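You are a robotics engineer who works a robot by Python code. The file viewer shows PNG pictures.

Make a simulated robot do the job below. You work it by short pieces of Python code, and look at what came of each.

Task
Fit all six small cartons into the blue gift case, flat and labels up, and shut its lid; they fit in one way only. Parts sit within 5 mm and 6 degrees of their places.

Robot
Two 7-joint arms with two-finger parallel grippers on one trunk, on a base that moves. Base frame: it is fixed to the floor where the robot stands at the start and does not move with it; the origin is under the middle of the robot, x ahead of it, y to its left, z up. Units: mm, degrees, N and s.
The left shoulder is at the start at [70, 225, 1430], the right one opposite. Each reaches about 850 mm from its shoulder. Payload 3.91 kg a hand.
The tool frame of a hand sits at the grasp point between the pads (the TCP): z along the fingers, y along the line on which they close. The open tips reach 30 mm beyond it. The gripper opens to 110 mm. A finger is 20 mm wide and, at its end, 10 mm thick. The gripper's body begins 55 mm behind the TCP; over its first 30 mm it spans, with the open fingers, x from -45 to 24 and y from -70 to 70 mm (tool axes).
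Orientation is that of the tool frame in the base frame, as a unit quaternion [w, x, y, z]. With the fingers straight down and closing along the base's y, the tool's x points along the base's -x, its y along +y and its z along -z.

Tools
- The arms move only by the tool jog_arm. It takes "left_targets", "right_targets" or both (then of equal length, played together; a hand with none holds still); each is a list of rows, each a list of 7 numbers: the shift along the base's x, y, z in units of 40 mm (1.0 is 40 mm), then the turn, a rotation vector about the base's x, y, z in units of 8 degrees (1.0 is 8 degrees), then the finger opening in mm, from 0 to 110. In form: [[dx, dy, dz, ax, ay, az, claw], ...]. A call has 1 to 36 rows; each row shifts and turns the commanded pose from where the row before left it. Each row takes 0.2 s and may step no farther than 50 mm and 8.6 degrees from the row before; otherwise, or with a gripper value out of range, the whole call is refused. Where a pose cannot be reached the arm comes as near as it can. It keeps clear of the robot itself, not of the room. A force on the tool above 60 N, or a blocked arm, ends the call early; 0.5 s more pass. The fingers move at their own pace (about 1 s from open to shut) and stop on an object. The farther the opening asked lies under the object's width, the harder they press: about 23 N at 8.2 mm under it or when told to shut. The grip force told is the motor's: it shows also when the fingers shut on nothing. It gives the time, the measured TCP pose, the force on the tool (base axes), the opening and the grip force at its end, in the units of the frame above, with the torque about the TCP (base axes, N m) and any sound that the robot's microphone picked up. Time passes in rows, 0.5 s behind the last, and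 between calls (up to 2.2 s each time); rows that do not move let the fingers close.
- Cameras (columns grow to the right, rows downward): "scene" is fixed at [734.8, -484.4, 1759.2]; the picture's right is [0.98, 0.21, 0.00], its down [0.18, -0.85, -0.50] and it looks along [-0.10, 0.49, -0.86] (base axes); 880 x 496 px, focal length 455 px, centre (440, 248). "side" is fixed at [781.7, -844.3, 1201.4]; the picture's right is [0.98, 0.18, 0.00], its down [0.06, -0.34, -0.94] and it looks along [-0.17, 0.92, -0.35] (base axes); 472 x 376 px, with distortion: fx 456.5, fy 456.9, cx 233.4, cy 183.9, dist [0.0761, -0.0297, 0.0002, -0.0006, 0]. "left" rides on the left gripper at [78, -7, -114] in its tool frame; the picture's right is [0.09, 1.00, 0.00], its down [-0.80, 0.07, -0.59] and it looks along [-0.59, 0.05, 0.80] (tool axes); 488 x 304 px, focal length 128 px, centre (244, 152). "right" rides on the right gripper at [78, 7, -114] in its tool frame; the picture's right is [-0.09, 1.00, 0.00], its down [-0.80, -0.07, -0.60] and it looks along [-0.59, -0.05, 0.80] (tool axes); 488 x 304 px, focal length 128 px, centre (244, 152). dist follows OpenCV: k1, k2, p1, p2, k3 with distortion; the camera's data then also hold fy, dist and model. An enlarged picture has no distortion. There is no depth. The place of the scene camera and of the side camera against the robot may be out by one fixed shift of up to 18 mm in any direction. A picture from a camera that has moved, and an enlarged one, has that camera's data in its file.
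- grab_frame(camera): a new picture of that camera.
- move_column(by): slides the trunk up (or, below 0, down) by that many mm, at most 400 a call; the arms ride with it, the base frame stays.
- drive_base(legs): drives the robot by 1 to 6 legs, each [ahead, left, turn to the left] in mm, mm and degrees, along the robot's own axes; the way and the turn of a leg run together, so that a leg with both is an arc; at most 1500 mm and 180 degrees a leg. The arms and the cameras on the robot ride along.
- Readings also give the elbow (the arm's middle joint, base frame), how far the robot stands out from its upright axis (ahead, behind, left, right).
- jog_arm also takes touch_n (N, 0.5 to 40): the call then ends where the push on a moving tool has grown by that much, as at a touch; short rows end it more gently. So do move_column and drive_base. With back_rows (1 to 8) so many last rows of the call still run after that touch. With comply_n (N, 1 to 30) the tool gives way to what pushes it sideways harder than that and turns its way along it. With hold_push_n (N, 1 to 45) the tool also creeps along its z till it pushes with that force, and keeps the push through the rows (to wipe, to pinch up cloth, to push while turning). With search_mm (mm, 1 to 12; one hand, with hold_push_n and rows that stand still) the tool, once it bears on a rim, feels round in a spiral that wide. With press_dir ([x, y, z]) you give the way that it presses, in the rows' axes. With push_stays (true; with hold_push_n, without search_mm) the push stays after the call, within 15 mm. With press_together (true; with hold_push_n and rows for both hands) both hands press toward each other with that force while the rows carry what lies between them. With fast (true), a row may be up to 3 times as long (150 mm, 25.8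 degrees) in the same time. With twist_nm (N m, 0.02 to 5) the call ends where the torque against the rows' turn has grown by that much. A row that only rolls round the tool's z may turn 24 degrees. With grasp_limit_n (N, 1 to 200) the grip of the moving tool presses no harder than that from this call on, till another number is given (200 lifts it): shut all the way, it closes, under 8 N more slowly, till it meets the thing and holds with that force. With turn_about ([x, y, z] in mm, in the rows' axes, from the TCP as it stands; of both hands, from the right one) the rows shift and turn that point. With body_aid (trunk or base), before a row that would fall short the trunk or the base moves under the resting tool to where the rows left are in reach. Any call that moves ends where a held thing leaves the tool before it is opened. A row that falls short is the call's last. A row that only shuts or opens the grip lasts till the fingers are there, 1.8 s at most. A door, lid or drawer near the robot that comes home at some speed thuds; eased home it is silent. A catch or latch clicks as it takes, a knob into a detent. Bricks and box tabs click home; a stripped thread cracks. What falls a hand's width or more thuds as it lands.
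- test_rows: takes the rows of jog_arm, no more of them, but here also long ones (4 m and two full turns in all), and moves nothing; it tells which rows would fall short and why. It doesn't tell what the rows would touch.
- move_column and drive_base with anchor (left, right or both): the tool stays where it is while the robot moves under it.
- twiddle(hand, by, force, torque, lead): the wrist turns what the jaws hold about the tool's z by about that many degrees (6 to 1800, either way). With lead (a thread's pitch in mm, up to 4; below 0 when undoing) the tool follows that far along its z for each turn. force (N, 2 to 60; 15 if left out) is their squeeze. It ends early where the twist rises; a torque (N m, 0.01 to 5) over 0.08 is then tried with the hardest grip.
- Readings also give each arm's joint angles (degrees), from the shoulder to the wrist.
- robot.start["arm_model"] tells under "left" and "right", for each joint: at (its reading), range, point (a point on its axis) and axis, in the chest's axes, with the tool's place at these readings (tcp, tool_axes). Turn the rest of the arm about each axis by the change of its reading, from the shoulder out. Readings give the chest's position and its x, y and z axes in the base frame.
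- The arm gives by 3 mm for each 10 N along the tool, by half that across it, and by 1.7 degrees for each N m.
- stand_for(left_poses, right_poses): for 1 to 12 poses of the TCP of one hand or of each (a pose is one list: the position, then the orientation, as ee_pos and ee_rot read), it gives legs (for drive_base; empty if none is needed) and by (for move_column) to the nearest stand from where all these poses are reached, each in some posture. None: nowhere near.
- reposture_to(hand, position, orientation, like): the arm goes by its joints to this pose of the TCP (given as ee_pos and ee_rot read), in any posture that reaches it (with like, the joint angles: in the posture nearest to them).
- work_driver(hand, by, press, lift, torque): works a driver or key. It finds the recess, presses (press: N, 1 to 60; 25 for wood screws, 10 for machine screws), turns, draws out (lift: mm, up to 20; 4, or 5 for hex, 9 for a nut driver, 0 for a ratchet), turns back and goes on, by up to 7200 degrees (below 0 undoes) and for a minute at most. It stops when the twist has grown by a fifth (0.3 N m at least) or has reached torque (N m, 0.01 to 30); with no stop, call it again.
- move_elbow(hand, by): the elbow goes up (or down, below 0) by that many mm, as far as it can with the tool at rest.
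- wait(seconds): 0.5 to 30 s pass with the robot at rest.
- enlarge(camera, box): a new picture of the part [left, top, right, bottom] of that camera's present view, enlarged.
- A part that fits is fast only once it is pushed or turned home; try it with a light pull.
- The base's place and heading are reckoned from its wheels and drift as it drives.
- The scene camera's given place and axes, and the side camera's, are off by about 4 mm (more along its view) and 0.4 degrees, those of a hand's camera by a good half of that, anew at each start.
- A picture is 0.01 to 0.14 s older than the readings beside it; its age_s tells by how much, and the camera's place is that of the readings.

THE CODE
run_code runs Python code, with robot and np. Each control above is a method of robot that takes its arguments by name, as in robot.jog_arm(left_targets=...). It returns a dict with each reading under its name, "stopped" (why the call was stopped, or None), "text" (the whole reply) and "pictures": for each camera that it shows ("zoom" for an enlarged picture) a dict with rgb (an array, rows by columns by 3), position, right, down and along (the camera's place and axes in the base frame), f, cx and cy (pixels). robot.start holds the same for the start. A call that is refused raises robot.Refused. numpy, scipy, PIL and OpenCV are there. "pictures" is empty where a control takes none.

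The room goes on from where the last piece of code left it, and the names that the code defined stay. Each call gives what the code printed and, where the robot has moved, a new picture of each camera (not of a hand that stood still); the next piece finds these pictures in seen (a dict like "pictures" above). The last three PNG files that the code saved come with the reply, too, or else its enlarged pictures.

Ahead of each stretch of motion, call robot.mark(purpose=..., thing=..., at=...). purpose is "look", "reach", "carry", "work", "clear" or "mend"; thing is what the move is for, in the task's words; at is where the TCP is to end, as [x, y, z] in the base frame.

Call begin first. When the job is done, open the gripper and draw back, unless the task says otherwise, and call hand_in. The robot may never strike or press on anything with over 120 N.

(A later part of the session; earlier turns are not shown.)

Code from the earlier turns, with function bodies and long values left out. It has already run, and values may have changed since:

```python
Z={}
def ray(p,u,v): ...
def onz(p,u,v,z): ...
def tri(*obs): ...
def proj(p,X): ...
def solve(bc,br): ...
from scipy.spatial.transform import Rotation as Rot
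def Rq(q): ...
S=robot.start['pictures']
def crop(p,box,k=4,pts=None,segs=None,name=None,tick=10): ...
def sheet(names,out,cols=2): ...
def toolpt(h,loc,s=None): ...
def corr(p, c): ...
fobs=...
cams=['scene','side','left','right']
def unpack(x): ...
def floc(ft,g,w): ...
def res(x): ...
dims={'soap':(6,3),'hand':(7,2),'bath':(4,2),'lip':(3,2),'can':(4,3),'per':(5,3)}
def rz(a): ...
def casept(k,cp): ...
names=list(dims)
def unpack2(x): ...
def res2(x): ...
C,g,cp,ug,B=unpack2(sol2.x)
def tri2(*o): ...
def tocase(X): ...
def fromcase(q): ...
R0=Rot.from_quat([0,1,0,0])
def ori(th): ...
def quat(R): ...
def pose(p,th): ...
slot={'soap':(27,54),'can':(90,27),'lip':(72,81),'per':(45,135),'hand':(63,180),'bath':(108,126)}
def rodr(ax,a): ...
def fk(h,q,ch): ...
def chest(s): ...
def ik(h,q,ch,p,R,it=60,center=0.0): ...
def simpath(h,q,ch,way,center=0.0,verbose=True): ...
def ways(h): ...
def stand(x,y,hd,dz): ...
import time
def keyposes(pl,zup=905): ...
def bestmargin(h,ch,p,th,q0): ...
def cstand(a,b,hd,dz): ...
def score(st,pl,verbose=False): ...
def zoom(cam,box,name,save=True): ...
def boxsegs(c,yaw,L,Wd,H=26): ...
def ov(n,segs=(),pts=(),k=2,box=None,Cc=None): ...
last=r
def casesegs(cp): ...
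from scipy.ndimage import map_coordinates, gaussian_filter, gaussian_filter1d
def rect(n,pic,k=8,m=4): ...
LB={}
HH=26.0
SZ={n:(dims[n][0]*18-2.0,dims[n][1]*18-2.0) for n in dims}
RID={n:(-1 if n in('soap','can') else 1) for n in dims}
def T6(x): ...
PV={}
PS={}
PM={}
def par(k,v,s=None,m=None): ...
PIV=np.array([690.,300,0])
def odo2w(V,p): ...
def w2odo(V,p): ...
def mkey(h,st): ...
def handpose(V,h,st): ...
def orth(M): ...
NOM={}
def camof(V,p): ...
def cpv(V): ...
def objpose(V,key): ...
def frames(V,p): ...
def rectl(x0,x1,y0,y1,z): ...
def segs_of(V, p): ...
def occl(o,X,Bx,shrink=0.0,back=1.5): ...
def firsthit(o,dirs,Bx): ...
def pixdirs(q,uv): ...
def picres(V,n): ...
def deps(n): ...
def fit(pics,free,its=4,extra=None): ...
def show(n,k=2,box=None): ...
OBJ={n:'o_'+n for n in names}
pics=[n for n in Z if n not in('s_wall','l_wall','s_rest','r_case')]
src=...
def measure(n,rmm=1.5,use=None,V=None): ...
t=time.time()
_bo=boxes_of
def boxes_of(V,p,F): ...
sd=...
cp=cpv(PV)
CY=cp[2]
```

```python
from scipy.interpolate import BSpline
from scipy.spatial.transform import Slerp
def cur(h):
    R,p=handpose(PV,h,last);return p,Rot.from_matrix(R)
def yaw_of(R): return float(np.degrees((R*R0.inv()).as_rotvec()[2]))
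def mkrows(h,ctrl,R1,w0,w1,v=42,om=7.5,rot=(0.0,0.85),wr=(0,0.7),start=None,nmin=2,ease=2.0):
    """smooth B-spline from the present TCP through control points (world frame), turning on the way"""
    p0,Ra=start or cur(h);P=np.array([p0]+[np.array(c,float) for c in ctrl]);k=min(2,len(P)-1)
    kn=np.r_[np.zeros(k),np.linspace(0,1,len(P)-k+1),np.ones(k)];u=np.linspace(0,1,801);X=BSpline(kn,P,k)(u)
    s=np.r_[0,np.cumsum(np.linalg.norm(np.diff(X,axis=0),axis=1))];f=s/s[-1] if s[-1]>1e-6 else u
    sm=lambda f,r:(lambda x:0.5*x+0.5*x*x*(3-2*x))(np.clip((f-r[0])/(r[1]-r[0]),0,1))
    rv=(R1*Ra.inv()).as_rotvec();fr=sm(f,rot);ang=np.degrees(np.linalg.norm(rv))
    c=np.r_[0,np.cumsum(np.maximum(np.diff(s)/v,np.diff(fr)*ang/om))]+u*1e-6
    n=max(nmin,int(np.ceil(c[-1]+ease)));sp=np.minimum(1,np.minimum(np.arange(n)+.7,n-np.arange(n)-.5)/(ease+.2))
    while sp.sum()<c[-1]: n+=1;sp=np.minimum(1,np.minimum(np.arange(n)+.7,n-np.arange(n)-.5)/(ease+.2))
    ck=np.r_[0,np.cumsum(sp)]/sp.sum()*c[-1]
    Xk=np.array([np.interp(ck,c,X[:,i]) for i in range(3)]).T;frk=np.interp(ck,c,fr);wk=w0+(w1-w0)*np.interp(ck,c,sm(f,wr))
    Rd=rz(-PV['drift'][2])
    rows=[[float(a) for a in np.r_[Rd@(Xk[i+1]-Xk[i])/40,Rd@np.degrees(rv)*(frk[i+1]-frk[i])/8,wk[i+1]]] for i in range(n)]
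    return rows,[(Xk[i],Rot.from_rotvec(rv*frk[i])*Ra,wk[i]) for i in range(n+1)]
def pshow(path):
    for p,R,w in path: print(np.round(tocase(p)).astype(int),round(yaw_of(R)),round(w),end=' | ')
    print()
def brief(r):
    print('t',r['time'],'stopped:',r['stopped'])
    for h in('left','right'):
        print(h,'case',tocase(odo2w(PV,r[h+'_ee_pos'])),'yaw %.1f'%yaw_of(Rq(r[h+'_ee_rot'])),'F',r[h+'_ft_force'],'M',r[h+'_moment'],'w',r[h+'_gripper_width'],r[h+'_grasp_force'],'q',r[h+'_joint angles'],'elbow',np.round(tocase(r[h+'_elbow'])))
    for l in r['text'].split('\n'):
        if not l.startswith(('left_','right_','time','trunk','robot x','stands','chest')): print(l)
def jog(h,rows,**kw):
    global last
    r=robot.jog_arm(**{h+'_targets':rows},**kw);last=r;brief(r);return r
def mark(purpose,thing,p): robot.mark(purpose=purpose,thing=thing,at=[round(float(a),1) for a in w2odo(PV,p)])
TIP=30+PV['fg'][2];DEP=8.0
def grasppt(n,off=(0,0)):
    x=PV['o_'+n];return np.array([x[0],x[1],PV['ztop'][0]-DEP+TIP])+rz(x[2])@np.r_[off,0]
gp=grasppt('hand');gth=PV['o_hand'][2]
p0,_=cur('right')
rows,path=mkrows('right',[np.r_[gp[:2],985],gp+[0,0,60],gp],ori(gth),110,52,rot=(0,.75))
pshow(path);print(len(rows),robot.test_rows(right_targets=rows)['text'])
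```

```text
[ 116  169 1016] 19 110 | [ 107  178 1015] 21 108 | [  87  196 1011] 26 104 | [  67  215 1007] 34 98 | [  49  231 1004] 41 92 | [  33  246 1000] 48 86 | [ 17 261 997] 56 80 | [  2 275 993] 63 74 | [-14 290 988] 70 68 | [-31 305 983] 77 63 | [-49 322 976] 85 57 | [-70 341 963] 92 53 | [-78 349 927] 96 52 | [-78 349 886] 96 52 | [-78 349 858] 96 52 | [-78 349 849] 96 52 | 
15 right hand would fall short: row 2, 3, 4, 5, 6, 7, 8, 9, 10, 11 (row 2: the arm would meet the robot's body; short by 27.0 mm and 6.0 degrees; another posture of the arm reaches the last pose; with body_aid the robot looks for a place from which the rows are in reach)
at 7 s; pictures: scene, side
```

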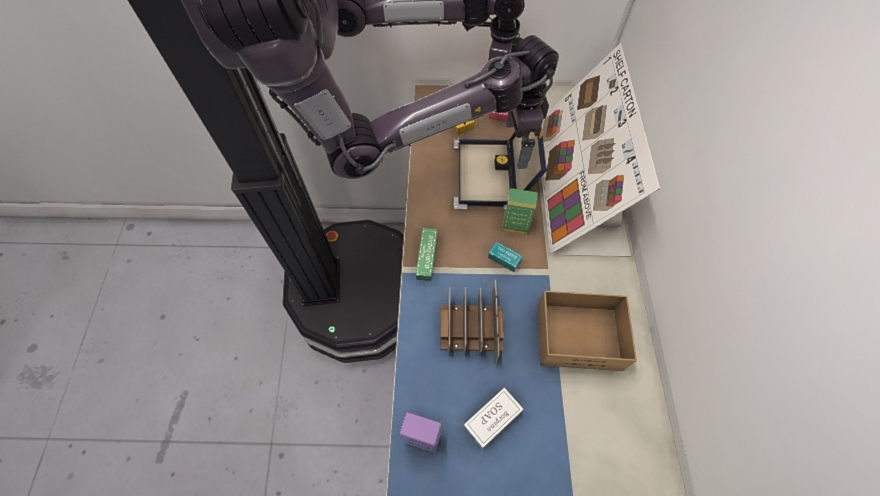

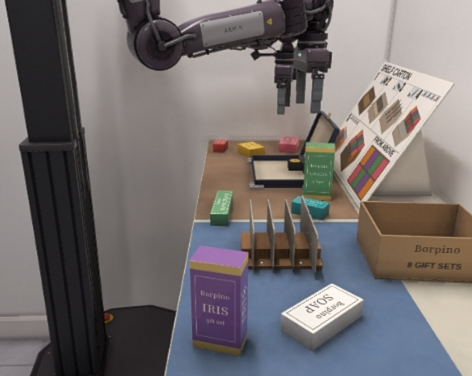

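```python
def trow(h,seq,start=None):
    p,R=start or cur(h);rows=[];th=yaw_of(R)
    for P,t in seq:
        P=np.array(P,float);rows.append([float(a) for a in np.r_[(P-p)/40,0,0,(t-th)/8,60]]);p=P;th=t
    return robot.test_rows(**{h+'_targets':rows})['text']
fc=fromcase
print('A',trow('right',[(fc([60,200,960]),40),(fc([-78,349,900]),96),(gp,96)]))
print('B',trow('right',[(fc([110,260,1000]),30),(fc([0,349,960]),70),(fc([-78,349,900]),96),(gp,96)]))
print('C',trow('right',[(fc([60,200,960]),0),(fc([-78,349,900]),-84),(gp,-84)]))
print('D',trow('right',[(fc([63,180,900]),11),(fc([63,180,853]),11)]))
print('E',trow('right',[(fc([63,180,900]),11),(fc([27,54,900]),101),(fc([27,54,853]),101)]))
print('F',trow('right',[(fc([63,180,900]),11),(fc([108,126,900]),-79),(fc([108,126,853]),-79)]))
for nm,w in(('per',[(grasppt('per'),-3),(grasppt('per')+[0,0,50],-3),(fc([45,135,900]),-79),(fc([45,135,853]),-79),(fc([45,135,900]),-79),(grasppt('can')+[0,0,50],-50),(grasppt('can'),-50),(fc([78,27,900]),11),(fc([78,27,853]),11),(grasppt('lip')+[0,0,50],-92),(grasppt('lip'),-92),(fc([72,81,900]),-79),(fc([72,81,853]),-79)]),):
    print(nm,trow('left',w))
```

```text
A right hand would fall short: row 2, 3 (row 2: the arm would meet the robot's body; short by 211.0 mm and 56.0 degrees; another posture of the arm reaches the last pose; with body_aid the robot looks for a place from which the rows are in reach)
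B right hand would fall short: row 1, 2, 3, 4 (row 1: the arm would meet the robot's body; short by 92.0 mm and 12.0 degrees; another posture of the arm reaches the last pose; with body_aid the robot looks for a place from which the rows are in reach)
C every row is in reach
D every row is in reach
E every row is in reach
F right hand would fall short: row 3 (row 3: the arm would meet the robot's body; short by 44.0 mm and 0.0 degrees; another posture of the arm reaches the last pose; with body_aid the robot looks for a place from which the rows are in reach)
per left hand would fall short: row 3, 4, 5, 12, 13 (row 3: the arm would meet the other arm; short by 52.0 mm and 14.0 degrees; the last pose is in reach with the trunk moved by -150.0 mm; with body_aid the robot looks for a place from which the rows are in reach)
at 7 s; pictures: scene, side
```

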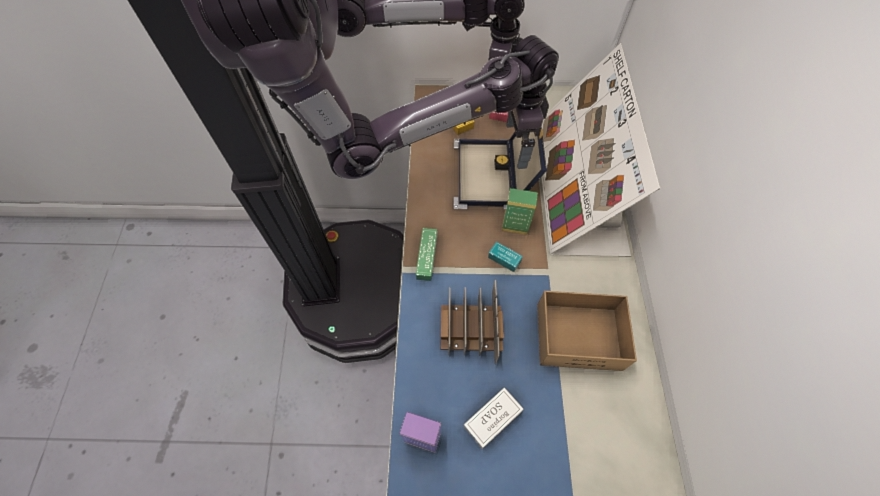

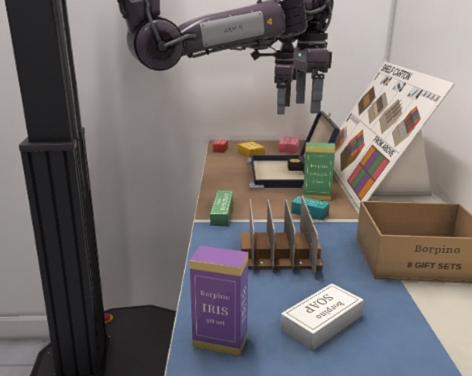

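```python
up=lambda p,z:np.r_[p[:2],z]
def seq(n,t0,t1,zu=905):
    G=grasppt(n);s_=fc([*slot[n],853]);return [(up(G,zu),t0),(G,t0),(up(G,zu),t0),(up(s_,zu),t1),(s_,t1),(up(s_,zu),t1)]
chn=chest(last)
for nm,w in {
 'C hand':[(fc([60,200,990]),0)]+seq('hand',-84,11),
 'C hand,soap52':[(fc([60,200,990]),0)]+seq('hand',-84,11)+seq('soap',52,101,945),
 'C hand,soap-128':[(fc([60,200,990]),0)]+seq('hand',-84,11)+seq('soap',-128,-79,945),
 'C hand,bath':[(fc([60,200,990]),0)]+seq('hand',-84,11)+seq('bath',-22,-79,945),
 'bath first':[(fc([60,250,990]),0)]+seq('bath',-22,-79,965),
 'bath first 101':[(fc([60,250,990]),0)]+seq('bath',-22,101,965),
 }.items():
    print(nm,trow('right',w))
    o=simpath('right',last['right_joint angles'],chn,[(str(i+1),P,t) for i,(P,t) in enumerate(w)],verbose=False);print('   j2',[int(a[2][1]) for a in o],'j7',[int(a[2][6]) for a in o])
```

```text
C hand every row is in reach
   j2 [0, -3, -8, -4, 0, 1, 0] j7 [42, 80, 77, 79, 40, 40, 40]
C hand,soap52 every row is in reach
   j2 [0, -3, -8, -4, 0, 1, 0, 22, 29, 23, -8, -1, -9] j7 [42, 80, 77, 79, 40, 40, 40, -39, -45, -37, 6, 6, 11]
C hand,soap-128 right hand would fall short: row 12 (row 12: the arm would meet the robot's body; short by 44.0 mm and 0.0 degrees; another posture of the arm reaches the last pose; with body_aid the robot looks for a place from which the rows are in reach)
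   j2 [0, -3, -8, -4, 0, 1, 0, 15, 17, 15, -6, -12, -6] j7 [42, 80, 77, 79, 40, 40, 40, 73, 73, 72, 112, 110, 111]
C hand,bath every row is in reach
   j2 [0, -3, -8, -4, 0, 1, 0, 0, 1, 0, -5, -11, -5] j7 [42, 80, 77, 79, 40, 40, 40, 40, 41, 41, 101, 100, 100]
bath first right hand would fall short: row 6 (row 6: the arm would meet the robot's body; short by 25.0 mm and 0.0 degrees; another posture of the arm reaches the last pose; with body_aid the robot looks for a place from which the rows are in reach)
   j2 [-1, 0, 0, 0, -4, -11, -4] j7 [36, 37, 38, 37, 100, 98, 99]
bath first 101 right hand would fall short: row 5, 6, 7 (row 5: the arm would meet the robot's body; short by 141.0 mm and 77.0 degrees; another posture of the arm reaches the last pose; with body_aid the robot looks for a place from which the rows are in reach)
   j2 [-1, 0, 0, 0, -7, 0, -8] j7 [36, 37, 38, 37, -20, -18, -16]
at 7 s; pictures: scene, side
```

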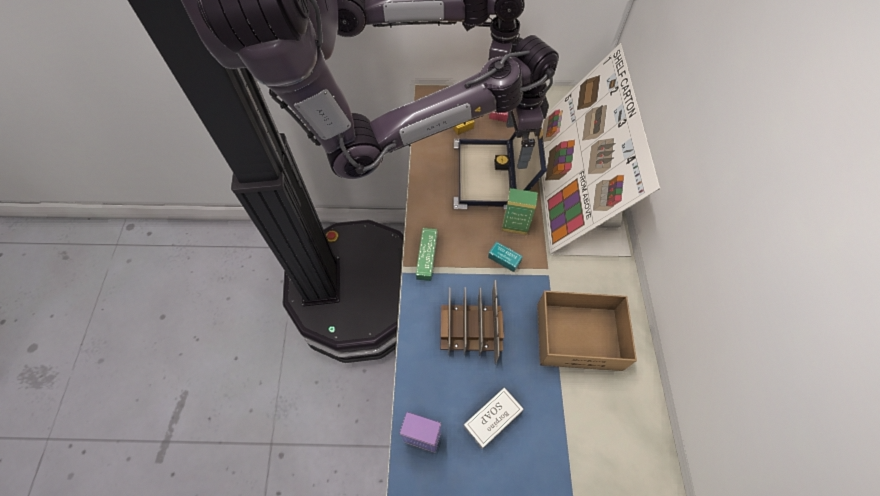

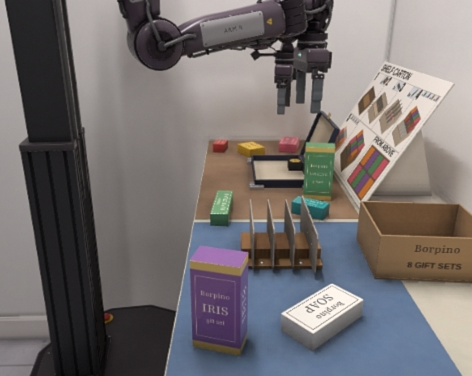

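```python
gth=PV['o_hand'][2]-180
rows,path=mkrows('right',[np.r_[gp[:2],985],gp+[0,0,60],gp],ori(gth),110,52,rot=(0,.78))
t=robot.test_rows(right_targets=rows)['text'];print(len(rows),t)
if t.startswith('every'):
    mark('reach','hand cream carton',gp);jog('right',rows);print(gp,tocase(gp))
```

```text
18 every row is in reach
t 11.6 stopped: None
left case [  93.83 -110.78  954.7 ] yaw -3.2 F [0.6, -0.5, -0.7] M [0.03, 0.0, 0.01] w 110.0 0.0 q [7.9, -0.8, -3.2, 86.7, -5.3, -94.5, -13.2] elbow [-266.  -88. 1137.]
right case [-78.34 351.92 850.  ] yaw -83.9 F [-0.3, -0.4, 0.8] M [-0.02, 0.0, -0.04] w 52.1 0.1 q [-32.8, -8.1, 4.3, 105.4, 14.3, -71.4, 81.1] elbow [-415.  339. 1173.]
right joints allow a turn about the tool's z of: [0.0, -360.0]
[597.51  21.26 848.96] [-78.33 349.17 848.96]
at 12 s; pictures: scene, right, side
```

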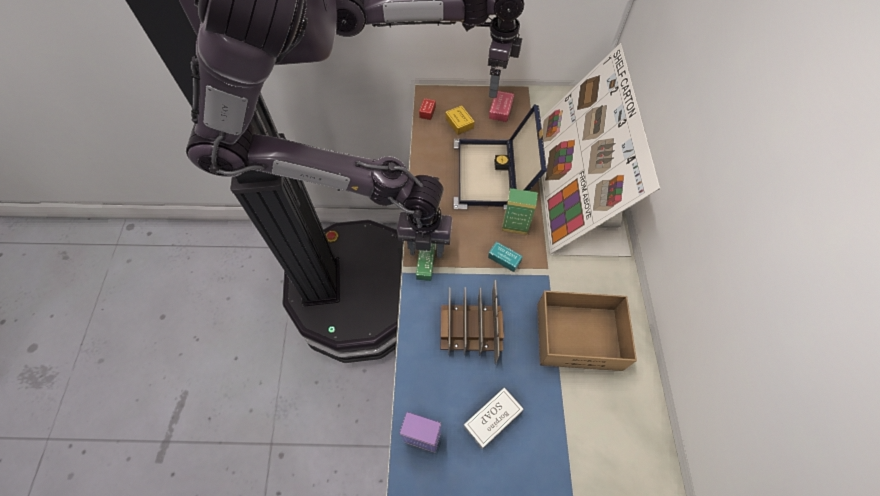

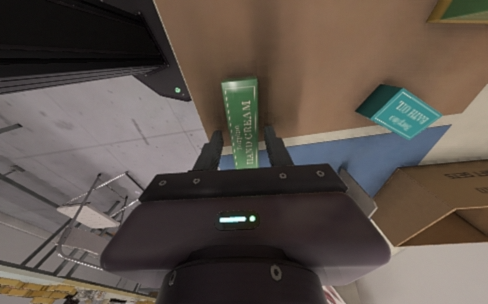

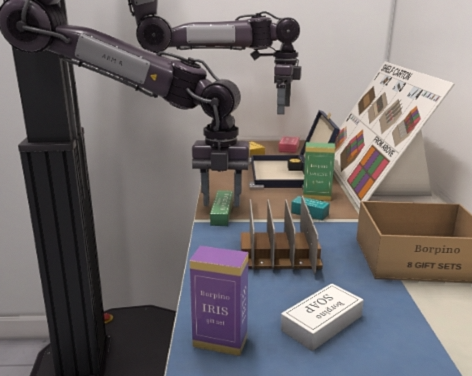

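```python
CNT=[0]
FULL={'scene':(880,496),'side':(472,376),'left':(488,304),'right':(488,304)}
def basepic(cam):
    if cam in('scene','side'): return dict(S[cam],cam=cam,st=last)
    return dict(S[cam],cam=cam,st=last)
def snap(cam,pts,pad=6,use=None):
    q=camof(PV,basepic(cam));uv=proj(q,np.array(pts));Wd,Hh=FULL[cam]
    lo=uv.min(0)-pad;hi=uv.max(0)+pad;c=(lo+hi)/2;hw=np.maximum((hi-lo)/2,np.array([Wd,Hh])/12)
    lo=np.maximum(c-hw,0);hi=np.minimum(c+hw,[Wd,Hh])
    CNT[0]+=1;n='%s%d'%(cam,CNT[0]);p=zoom(cam,[lo[0],lo[1],hi[0],hi[1]],n,False);p['objs']=dict(OBJ);p['pts']=[];p['use']=use;return n
def objpts(n):
    R,t=objpose(PV,OBJ[n]);l,w=SZ[n];return [R@np.array([sx*l/2,sy*w/2,z])+t for sx in(-1,1) for sy in(-1,1) for z in(0,-26)]
def tippts(h):
    R,t=handpose(PV,h,last);w=last[h+'_gripper_width']/2+10;return [R@np.array([sx*10,sy*w,z])+t for sx in(-1,1) for sy in(-1,1) for z in(30,-10)]
def refine(ns,free,rms=(3,1.5,1.0)):
    for rm in rms:
        for n in ns: measure(n,rm)
        sd=fit(ns,free,its=3)
    print({n:(len(Z[n]['meas']),round(float(np.median(np.abs(picres(PV,n)))),2) if len(Z[n]['meas']) else None) for n in ns})
    for k in free: print(k,PV[k],'+-',sd[k])
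def inhand(h,n):
    R,t=handpose(PV,h,last);Ro,to=objpose(PV,OBJ[n]);return R.T@Ro,R.T@(to-t)
def checkgrasp(h,n,cams_=('scene','side')):
    pts=objpts(n)+tippts(h);ns=[snap(c,pts) for c in (h,)+tuple(cams_)]
    refine(ns,[mkey(h,last)])
    Rr,tr=inhand(h,n);p,R=cur(h)
    print('carton top in tool',tr,'depth %.2f'%(TIP-tr[2]),'tool yaw %.2f'%yaw_of(R),'tilt',np.degrees(R.as_matrix()[:2,2]),'tcp case',tocase(p))
    sheet([show(n_) for n_ in ns],'sheet1',2);return ns
ns=checkgrasp('right','hand');pics+=ns
```

```text
{'right1': (78, 0.12), 'scene2': (60, 0.14), 'side3': (97, 0.41)}
m_right_11.60 [-1.61  2.1  -0.4   0.04 -0.12 -0.1 ] +- [0.06 0.09 0.38 0.15 0.12 0.08]
carton top in tool [ 0.51  1.14 22.39] depth 7.36 tool yaw -83.87 tilt [ 0.04 -0.05] tcp case [-79.52 349.56 849.6 ]
at 12 s; pictures: none, as the robot has not moved
```

```python
mark('reach','hand cream carton',cur('right')[0])
r=jog('right',[[0,0,0,0,0,0,26]])
def boxpts(lo,hi,st=6):
    ax=[np.linspace(l,h,max(2,int((h-l)/st)+1)) for l,h in zip(lo,hi)];G=np.array(np.meshgrid(*ax,indexing='ij')).reshape(3,-1).T
    m=np.any((np.abs(G-np.array(lo))<1e-6)|(np.abs(G-np.array(hi))<1e-6),axis=1);return G[m]
def handcloud(w):
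    P=[boxpts((-25,-62,-110),(25,62,-55)),boxpts((-46,-23,-112),(-24,23,-58)),boxpts((-48,-48,-150),(48,48,-110),12),boxpts((24,-20,-130),(90,20,-100),10)]
    for s in(-1,1):
        for hw,th,z0,z1 in((10,10,3,30),(10,15,-42,3),(14,19,-66,-42)):
            ys=sorted([s*w/2,s*(w/2+th)]);P.append(boxpts((-hw,ys[0],z0),(hw,ys[1],z1),4))
    return np.vstack(P)
LID=[110.3]
def obstacles(skip=None):
    Rc=rz(PV['case'][2]);o=np.r_[PV['case'][:2],0];D,L,t,zf,zr,a0,a1,b0,b1,zb=PV['cdim'];O={}
    for nm,lo,hi in(('wallF',(-t,-L-t,800),(0,t,zr)),('wallB',(D,-L-t,800),(D+t,t,zr)),('wallL',(-t,0,800),(D+t,t,zr)),('wallR',(-t,-L-t,800),(D+t,-L,zr)),('block',(a0,-b1,zf),(a1,-b0,zb)),('rack',(-40,-610,800),(85,-435,880)),('roomwall',(-900,258,0),(600,400,2000)),('table',(-134,-1500,700),(600,240,801)),('tray',(165,-680,800),(400,-440,890))):O[nm]=(Rc,o,np.array(lo,float),np.array(hi,float))
    O['jasmine']=(rz(1.4),np.array([790.4,148.2,0]),np.array([-32,-19,800.]),np.array([32,19,924.]))
    O['iris']=(rz(-8),np.array([680,-345,0.]),np.array([-40,-30,800.]),np.array([40,30,924.]))
    Rl=Rc@Rot.from_euler('y',LID[0],degrees=True).as_matrix();hg=fromcase([D+t,0,zr+.3])
    O['lid']=(Rl,hg,np.array([-D-2*t,-L-t,0]),np.array([0,t,14.]));O['tab']=(Rl,hg,np.array([-D-2*t-17,-110,0]),np.array([-D-2*t,-88,14.]))
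    for n in OBJ:
        if n!=skip: l,w=SZ[n];O[n]=(*objpose(PV,OBJ[n]),np.array([-l/2,-w/2,-26]),np.array([l/2,w/2,0]))
    return O
def clear(path,held=None,rel=None,skip=None,top=6):
    O=obstacles(held or skip);best={}
    for i in range(len(path)-1):
        for f in((.5,1) if i else (.5,1)):
            p=path[i][0]*(1-f)+path[i+1][0]*f;R=Slerp([0,1],Rot.concatenate([path[i][1],path[i+1][1]]))(f).as_matrix();w=path[i][2]*(1-f)+path[i+1][2]*f
            parts={'hand':handcloud(w if not held else rel[2])}
            if held: l,ww=SZ[held];parts['load']=boxpts((-l/2,-ww/2,-26),(l/2,ww/2,0),4)@rel[0].T+rel[1]
            for pn,Pt in parts.items():
                X=Pt@R.T+p
                for nm,(Ro,to,lo,hi) in O.items():
                    Y=(X-to)@Ro;d=np.maximum(lo-Y,Y-hi);dd=np.where(d.max(1)>0,np.linalg.norm(np.maximum(d,0),axis=1),d.max(1)).min()
                    if dd<best.get((pn,nm),(1e9,))[0]: best[(pn,nm)]=(round(float(dd),1),i+f)
    print('clearance',sorted([(v,k) for k,v in best.items()])[:top])
def heldfit(h,n,rel,cams_=('scene','side'),extra=(),rms=(3,1.5,1.0)):
    R,t=handpose(PV,h,last);Ro=R@rel[0];to=R@rel[1]+t
    yaw=np.degrees(np.arctan2(Ro[1,0],Ro[0,0]));k='h_%s_%.2f'%(n,last['time'])
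    par(k,np.r_[to,0,0,yaw],[3,3,3,1.5,1.5,1.5]);OBJ[n]=k
    pts=objpts(n)+tippts(h);ns=[snap(c,pts) for c in (h,)+tuple(cams_)]+[snap(c,p_) for c,p_ in extra]
    refine(ns,[k]+[mkey(c,last) for c in('left','right') if c==h or any(Z[m]['cam']==c for m in ns)],rms)
    Rr,tr=inhand(h,n);x=PV[k]
    print(n,'top centre (case)',tocase(x[:3]),'yaw-case %.2f'%((x[5]-CY+45)%90-45),'tilt',x[3:5],'| in tool',tr,'depth %.2f'%(TIP-tr[2]),'tcp',tocase(cur(h)[0]))
    sheet([show(n_) for n_ in ns],'sheet1',2);return ns,(Rr,tr,rel[2])
Rr,tr=inhand('right','hand');rel=(Rr,np.array([0.5,0,22.4]),34)
ns,rel=heldfit('right','hand',rel)
```

```text
t 12.6 stopped: None
left case [  93.75 -110.9   954.8 ] yaw -3.2 F [-0.2, 0.3, 0.0] M [0.02, 0.03, 0.02] w 110.0 0.1 q [7.9, -0.8, -3.2, 86.7, -5.3, -94.5, -13.2] elbow [-266.  -88. 1137.]
right case [-78.95 350.89 849.7 ] yaw -84.4 F [-0.6, 0.9, 1.1] M [-0.04, 0.01, -0.02] w 34.0 18.6 q [-32.8, -8.2, 4.4, 105.5, 14.5, -71.5, 81.2] elbow [-415.  339. 1173.]
right joints allow a turn about the tool's z of: [0.0, -360.0]
{'right4': (61, 0.08), 'scene5': (42, 0.11), 'side6': (82, 0.13)}
h_hand_12.60 [596.19  20.68 827.22   0.08  -0.    95.69] +- [0.05 0.09 0.07 0.29 0.05 0.07]
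m_right_12.60 [-0.96  0.91  0.38  0.01  0.01 -0.06] +- [0.07 0.13 0.43 0.15 0.12 0.1 ]
hand top centre (case) [-79.73 349.49 827.22] yaw-case -5.15 tilt [ 0.08 -0.  ] | in tool [ 0.35  0.   22.85] depth 6.89 tcp [-79.73 349.82 850.08]
at 13 s; pictures: scene, right, side
```

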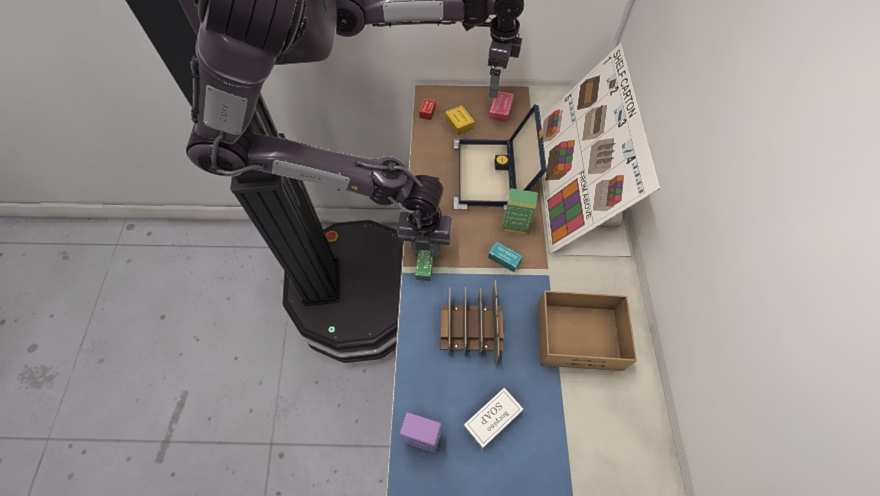

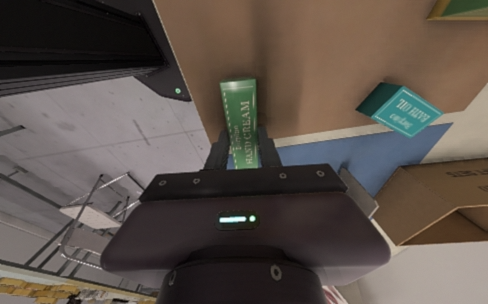

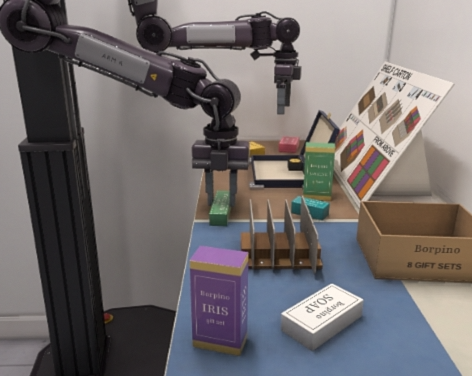

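```python
TGT={'hand':(63.25,180.2),'per':(45.2,135.3),'soap':(27.2,54.2),'can':(90.2,27.6),'bath':(107.9,126.0),'lip':(72.3,81.4)}
LONGA={'hand':1,'per':1,'can':1,'soap':0,'bath':0,'lip':0}
def toolfor(n,rel,th,ztop,ab=None):
    best=None
    for k in(0,180):
        Rc=rz(CY+(0 if LONGA[n] else 90)+k);Rt=Rot.from_matrix(Rc@rel[0].T);e=(Rt*ori(th).inv()).magnitude()
        if best is None or e<best[0]: best=(e,Rt)
    Rt=best[1];return fromcase([*(ab or TGT[n]),ztop])-Rt.apply(rel[1]),Rt
pt,Rt=toolfor('hand',rel,CY,853);p0,_=cur('right')
rows,path=mkrows('right',[p0+[0,0,45],fc([-25,225,905]),up(pt,905),pt],Rt,26,26,v=32,rot=(.1,.72))
pshow(path);clear(path,'hand',rel);print(len(rows),robot.test_rows(right_targets=rows)['text'])
```

```text
[-80 350 850] -84 26 | [-79 349 860] -84 26 | [-75 339 880] -83 26 | [-69 326 890] -75 26 | [-64 314 895] -68 26 | [-59 303 898] -60 26 | [-55 293 900] -53 26 | [-50 283 900] -45 26 | [-46 273 901] -38 26 | [-41 264 902] -30 26 | [-35 255 903] -23 26 | [-29 245 903] -15 26 | [-21 236 904] -8 26 | [-12 226 904] 0 26 | [  0 215 905] 7 26 | [ 23 201 905] 11 26 | [ 51 187 899] 11 26 | [ 63 181 883] 11 26 | [ 64 180 876] 11 26 | 
clearance [((5.2, 0.5), ('load', 'table')), ((6.3, 18), ('load', 'wallB')), ((6.3, 18), ('load', 'wallF')), ((6.3, 18), ('load', 'wallR')), ((6.9, 18), ('load', 'lid')), ((18.3, 18), ('hand', 'jasmine'))]
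18 every row is in reach
at 13 s; pictures: scene, side
```

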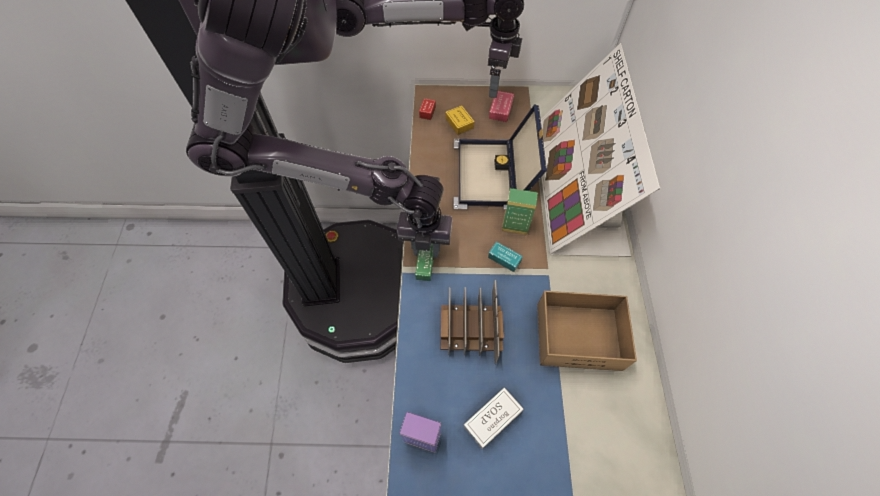

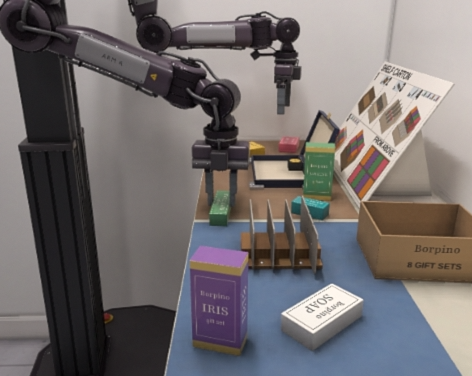

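```python
mark('carry','hand cream carton',pt-[0,0,22.3]);jog('right',rows)
casepts=[fromcase([a,b,z]) for a in(-4,130) for b in(-4,202) for z in(805,821)]
ns,rel=heldfit('right','hand',rel,extra=[('right',casepts),('left',casepts)])
```

```text
t 16.7 stopped: None
left case [  93.42 -110.76  954.8 ] yaw -3.2 F [-0.1, 0.0, -1.0] M [-0.04, -0.04, 0.01] w 110.0 0.0 q [7.7, -0.8, -3.2, 87.1, -5.3, -94.6, -13.2] elbow [-266.  -89. 1136.]
right case [ 64.09 181.17 874.9 ] yaw 10.8 F [0.2, 0.2, -1.4] M [-0.01, -0.01, 0.01] w 34.0 18.3 q [0.5, 1.4, -19.6, 82.9, -12.7, -82.3, 40.0] elbow [-247.  360. 1128.]
right joints allow a turn about the tool's z of: [120.0, -350.0]
{'right7': (90, 0.1), 'scene8': (46, 0.23), 'side9': (148, 0.16), 'right10': (158, 0.07), 'left11': (124, 0.21)}
h_hand_16.70 [ 704.58  213.44  853.02   -0.43   -0.04 -168.92] +- [0.04 0.1  0.08 0.19 0.09 0.07]
m_left_16.70 [ 0.1  -0.2   0.15 -0.04  0.08  0.05] +- [0.43 0.22 0.55 0.1  0.1  0.07]
m_right_16.70 [-0.9   0.37  1.06 -0.09 -0.04  0.14] +- [0.08 0.12 0.27 0.08 0.09 0.06]
hand top centre (case) [ 62.96 180.53 853.02] yaw-case 0.25 tilt [-0.43 -0.04] | in tool [ 0.33 -0.   22.94] depth 6.80 tcp [ 63.27 180.63 875.96]
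at 17 s; pictures: scene, right, side
```

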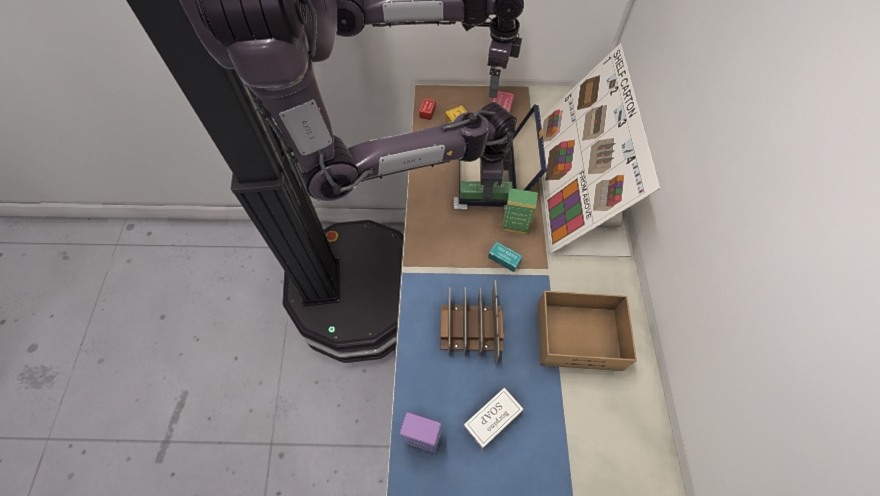

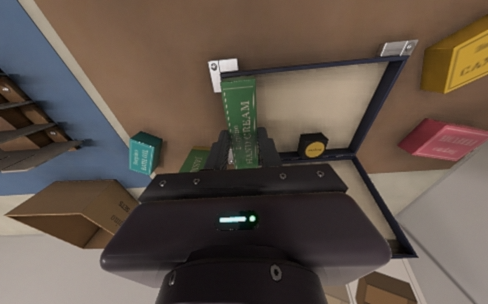

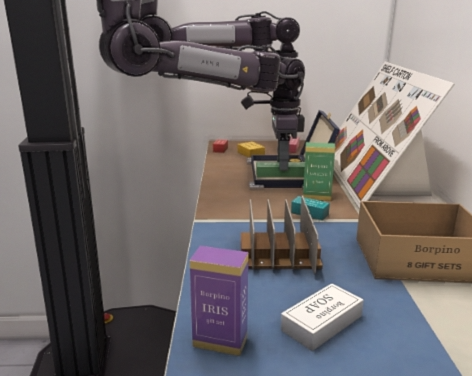

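```python
ZSEAT=PV['cdim'][3]+26
def lower(h,n,rel,ztop,w,thing,touch=4,ab=None,step=5.0):
    x=PV[OBJ[n]];tg=fromcase([*(ab or TGT[n]),ztop]);d=tg-x[:3];dy=-((x[5]-CY+45)%90-45)
    p,R=cur(h);d=d-(rz(dy)@(x[:3]-p)-(x[:3]-p));k=max(2,int(np.ceil(-d[2]/step)))
    rows=[[d[0]/40,d[1]/40,-1.5/40,0,0,dy/8,w]]+[[0,0,(d[2]+1.5)/k/40,0,0,0,w]]*k
    print('move',d,dy);mark('carry',thing,p+d)
    return jog(h,[[float(a) for a in r] for r in rows],touch_n=touch)
lower('right','hand',rel,ZSEAT-0.2,26,'hand cream carton')
ns,rel=heldfit('right','hand',rel,extra=[('right',casepts),('left',casepts)])
```

```text
move [  0.22   0.38 -22.56] -0.24709841459312543
t 18.2 stopped: None
left case [  93.85 -110.88  954.9 ] yaw -3.2 F [0.0, -0.6, 0.0] M [0.02, 0.0, -0.02] w 110.0 0.1 q [7.7, -0.8, -3.2, 87.1, -5.3, -94.6, -13.2] elbow [-266.  -89. 1136.]
right case [ 65.68 179.74 854.2 ] yaw 10.8 F [-0.3, 0.1, 2.9] M [-0.1, 0.06, 0.01] w 34.0 18.6 q [1.7, 1.7, -20.7, 78.3, -11.8, -78.7, 40.1] elbow [-240.  361. 1132.]
right joints allow a turn about the tool's z of: [100.0, -340.0]
{'right12': (94, 0.12), 'scene13': (38, 0.33), 'side14': (115, 0.18), 'right15': (168, 0.08), 'left16': (130, 0.22)}
h_hand_18.20 [ 705.4   214.16  831.38   -0.64    0.09 -168.97] +- [0.05 0.09 0.08 0.21 0.09 0.07]
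m_left_18.20 [ 0.04 -0.29  0.13 -0.02  0.02  0.08] +- [0.41 0.22 0.54 0.09 0.11 0.07]
m_right_18.20 [-1.42 -0.61  0.1  -0.11 -0.01  0.06] +- [0.08 0.09 0.23 0.06 0.09 0.05]
hand top centre (case) [ 63.9  179.98 831.38] yaw-case 0.19 tilt [-0.64  0.09] | in tool [ 0.32  0.   22.92] depth 6.83 tcp [ 64.17 180.07 854.3 ]
at 18 s; pictures: scene, right, side
```

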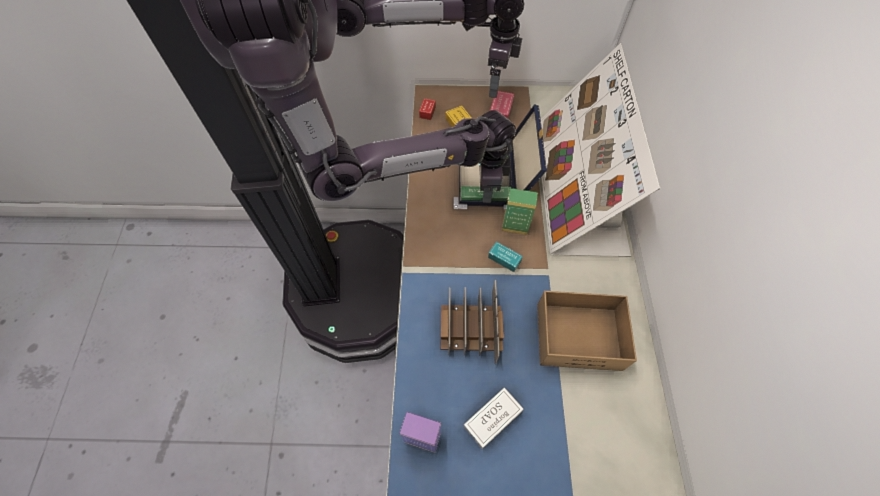

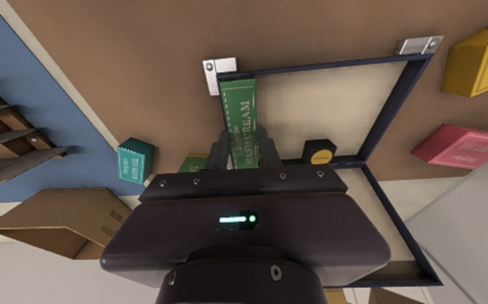

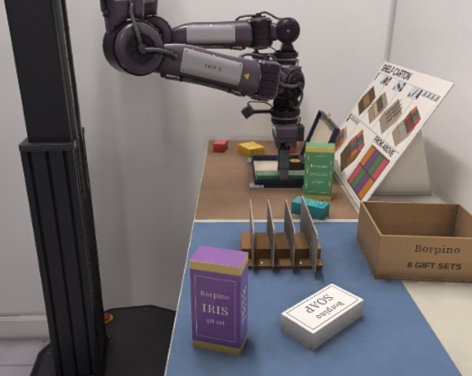

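```python
ZSEAT=831.2
q=camof(PV,Z['s_rest']);IR=np.array([onz(q,u,v,923) for u,v in((220,335),(287,354),(275,398),(207,377))]);print(IR)
RK=np.array([tocase(onz(q,u,v,878)) for u,v in((304,91),(302,215),(393,78),(396,236))]);print(RK)
TR=np.array([tocase(onz(q,u,v,880)) for u,v in((488,98),(648,108),(665,236),(495,222))]);print(TR)
_ob=obstacles
def obstacles(skip=None):
    O=_ob(skip);e=IR[1]-IR[0];O['iris']=(rz(np.degrees(np.arctan2(e[1],e[0]))),np.r_[IR.mean(0)[:2],0],np.array([-34,-22,800.]),np.array([34,22,925.]));return O
gp=grasppt('soap')-[0,0,.5];gth=PV['o_soap'][2];p0,_=cur('right')
rows,path=mkrows('right',[p0+[0,0,70],fc([10,230,965]),fc([20,520,965]),up(gp,945),gp],ori(gth),46,70,rot=(.3,.85),wr=(.3,.8))
pshow(path);clear(path);print(len(rows),robot.test_rows(right_targets=rows)['text'])
```

```text
[[ 648.47 -349.3   923.  ]
 [ 710.05 -352.54  923.  ]
 [ 707.34 -389.65  923.  ]
 [ 645.9  -385.47  923.  ]]
[[-24.97 462.27 878.  ]
 [-25.66 598.73 878.  ]
 [ 71.66 444.84 878.  ]
 [ 67.64 618.08 878.  ]]
[[172.21 467.54 880.  ]
 [341.4  475.83 880.  ]
 [332.98 613.33 880.  ]
 [166.54 602.61 880.  ]]
[ 64 180 854] 11 46 | [ 64 180 867] 11 46 | [ 61 183 898] 11 46 | [ 48 195 933] 11 46 | [ 27 222 953] 11 46 | [ 18 261 960] 11 46 | [ 15 300 963] 11 46 | [ 14 341 965] 14 48 | [ 15 381 965] 18 50 | [ 17 421 965] 23 54 | [ 20 461 964] 28 57 | [ 23 501 963] 33 61 | [ 28 541 961] 39 64 | [ 35 581 958] 44 67 | [ 43 620 954] 48 69 | [ 51 657 944] 51 70 | [ 58 689 920] 52 70 | [ 62 706 885] 52 70 | [ 63 710 858] 52 70 | [ 63 710 848] 52 70 | 
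clearance [((5.9, 0.5), ('hand', 'hand')), ((8.8, 18), ('hand', 'soap')), ((9.8, 0.5), ('hand', 'wallR')), ((16.3, 0.5), ('hand', 'jasmine')), ((17.5, 19), ('hand', 'table')), ((31.3, 19), ('hand', 'iris'))]
19 right hand would fall short: row 8, 9, 10, 11, 12, 13, 14, 15 (row 8: the arm would meet the robot's body; short by 37.0 mm and 4.0 degrees; another posture of the arm reaches the last pose; with body_aid the robot looks for a place from which the rows are in reach)
at 18 s; pictures: scene, side
```

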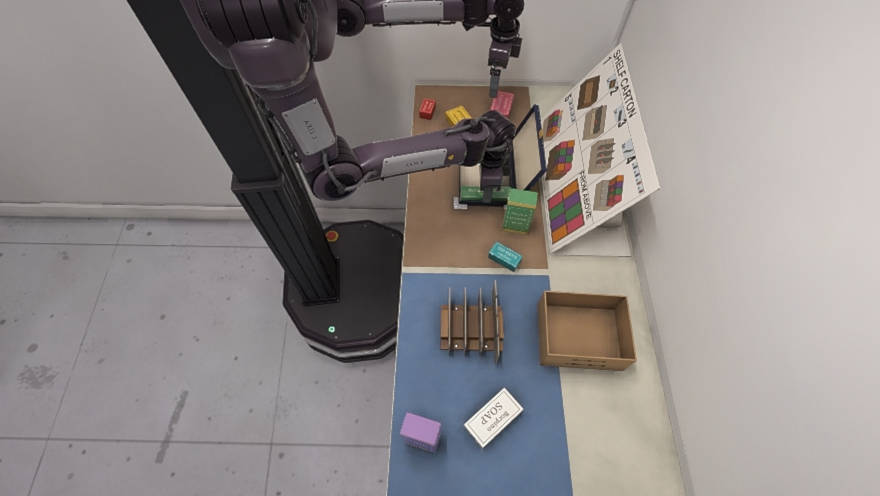

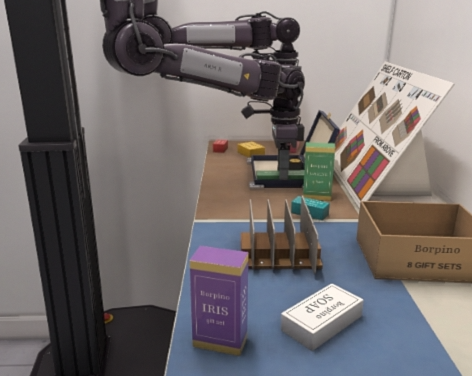

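```python
for a_,z_,r0 in((45,965,.5),(60,975,.55),(45,950,.55),(70,985,.5)):
    rows,path=mkrows('right',[p0+[0,0,70],fc([a_,230,z_]),fc([a_+10,520,z_]),up(gp,945),gp],ori(gth),46,70,rot=(r0,.9),wr=(.3,.8))
    print(a_,z_,r0,len(rows),robot.test_rows(right_targets=rows)['text'][:120]);clear(path)
    o=simpath('right',last['right_joint angles'],chest(last),[(str(i),P,yaw_of(R)) for i,(P,R,w) in enumerate(path)],verbose=False);print('   j2',[int(a[2][1]) for a in o])
```

```text
45 965 0.5 19 right hand would fall short: row 8, 9, 10, 11, 12, 13, 14, 15 (row 8: the arm would meet the robot's body; short by 16.0
clearance [((5.9, 0.5), ('hand', 'hand')), ((8.8, 18), ('hand', 'soap')), ((9.7, 0.5), ('hand', 'wallR')), ((16.2, 0.5), ('hand', 'jasmine')), ((17.5, 19), ('hand', 'table')), ((31.0, 15.5), ('hand', 'rack'))]
   j2 [1, 1, 0, 0, 0, -1, -2, -4, -6, -6, -6, -5, -2, 0, 5, 12, 19, 24, 27, 27]
60 975 0.55 19 right hand would fall short: row 7, 8, 9, 10, 11, 12, 13, 14, 15 (row 7: the arm would meet the robot's body; short by 9
clearance [((5.9, 0.5), ('hand', 'hand')), ((8.8, 18), ('hand', 'soap')), ((9.9, 0.5), ('hand', 'wallR')), ((16.2, 1), ('hand', 'jasmine')), ((17.5, 19), ('hand', 'table')), ((31.3, 19), ('hand', 'iris'))]
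   j2 [1, 1, 0, 0, -1, -2, -3, -4, -5, -6, -5, -3, -1, 2, 6, 12, 19, 24, 27, 28]
45 950 0.55 19 every row is in reach
clearance [((5.9, 0.5), ('hand', 'hand')), ((8.8, 18), ('hand', 'soap')), ((9.8, 0.5), ('hand', 'wallR')), ((16.2, 0.5), ('hand', 'jasmine')), ((17.5, 19), ('hand', 'table')), ((28.0, 15.5), ('hand', 'rack'))]
   j2 [1, 1, 0, 0, 0, 0, -2, -4, -5, -6, -5, -3, -1, 2, 6, 12, 19, 25, 28, 28]
70 985 0.5 19 right hand would fall short: row 7, 8, 9, 10, 11, 12, 13, 14, 15 (row 7: the arm would meet the robot's body; short by 3
clearance [((5.9, 0.5), ('hand', 'hand')), ((8.9, 18), ('hand', 'soap')), ((9.9, 0.5), ('hand', 'wallR')), ((16.1, 1), ('hand', 'jasmine')), ((17.5, 19), ('hand', 'table')), ((31.3, 19), ('hand', 'iris'))]
   j2 [1, 1, 0, 0, -1, -2, -3, -4, -5, -5, -5, -3, -1, 2, 6, 12, 19, 24, 27, 27]
at 18 s; pictures: scene, side
```

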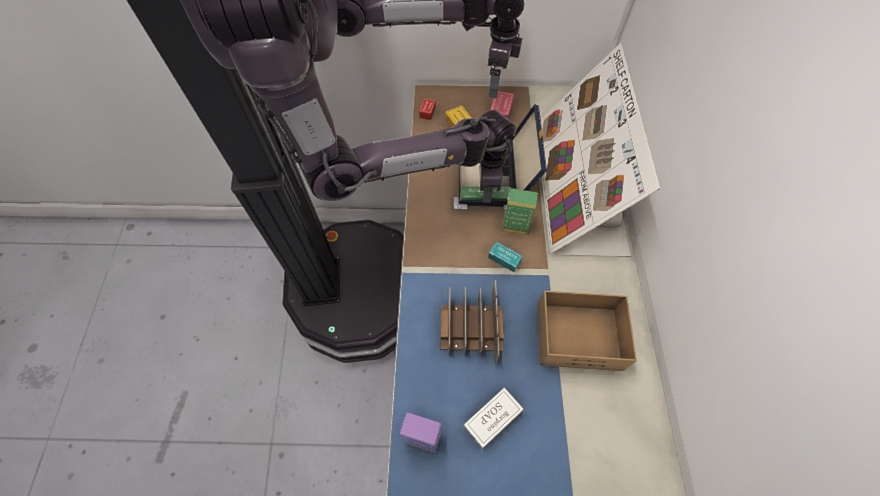

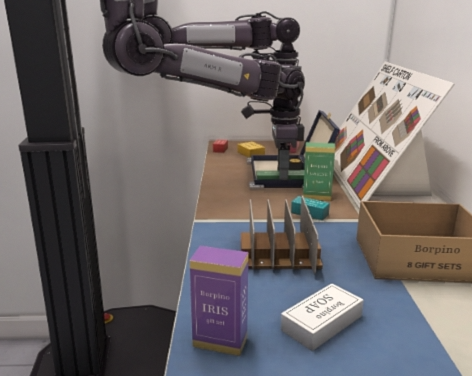

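```python
a_,z_,r0=45,948,.58
rows,path=mkrows('right',[p0+[0,0,70],fc([a_,230,z_]),fc([a_+10,520,z_]),up(gp,945),gp],ori(gth),46,70,rot=(r0,.9),wr=(.3,.8))
t=robot.test_rows(right_targets=rows)['text'];print(t)
if t.startswith('every'):
    mark('clear','hand cream carton',p0);jog('right',[[0,0,0,0,0,0,46]])
    mark('reach','soap carton',gp);jog('right',rows)
    ns=checkgrasp('right','soap');pics+=ns
```

```text
every row is in reach
t 19.0 stopped: None
left case [  94.04 -110.84  954.8 ] yaw -3.2 F [-1.2, -0.4, -0.3] M [0.03, 0.01, 0.0] w 110.0 0.1 q [7.8, -0.8, -3.2, 87.0, -5.3, -94.6, -13.2] elbow [-267.  -87. 1136.]
right case [ 65.1  180.14 852.  ] yaw 10.8 F [0.3, -0.6, 0.2] M [0.03, -0.06, -0.01] w 46.1 0.0 q [1.7, 1.7, -20.7, 78.2, -11.8, -78.6, 40.1] elbow [-240.  361. 1132.]
right joints allow a turn about the tool's z of: [100.0, -340.0]
t 24.2 stopped: None
left case [  93.82 -109.15  954.8 ] yaw -3.2 F [-0.1, -0.7, -0.2] M [-0.01, 0.01, -0.01] w 110.0 0.1 q [7.8, -0.8, -3.1, 87.1, -5.3, -94.7, -13.3] elbow [-267.  -87. 1137.]
right case [ 63.32 709.58 848.  ] yaw 51.4 F [0.0, 0.4, -0.1] M [0.02, -0.02, -0.01] w 69.3 0.0 q [9.7, 26.2, 46.0, 45.7, -30.1, -69.0, -55.0] elbow [-188.  496. 1174.]
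right joints allow a turn about the tool's z of: [360.0, -250.0]
{'right17': (73, 0.05), 'scene18': (15, 0.02), 'side19': (75, 0.26)}
m_right_24.20 [-0.98  0.58  0.47 -0.   -0.    0.04] +- [0.06 0.07 0.15 0.14 0.12 0.07]
carton top in tool [ 0.29 -1.17 21.26] depth 8.49 tool yaw 51.63 tilt [-0.2 -0.1] tcp case [ 62.46 708.83 848.47]
at 24 s; pictures: scene, right, side
```

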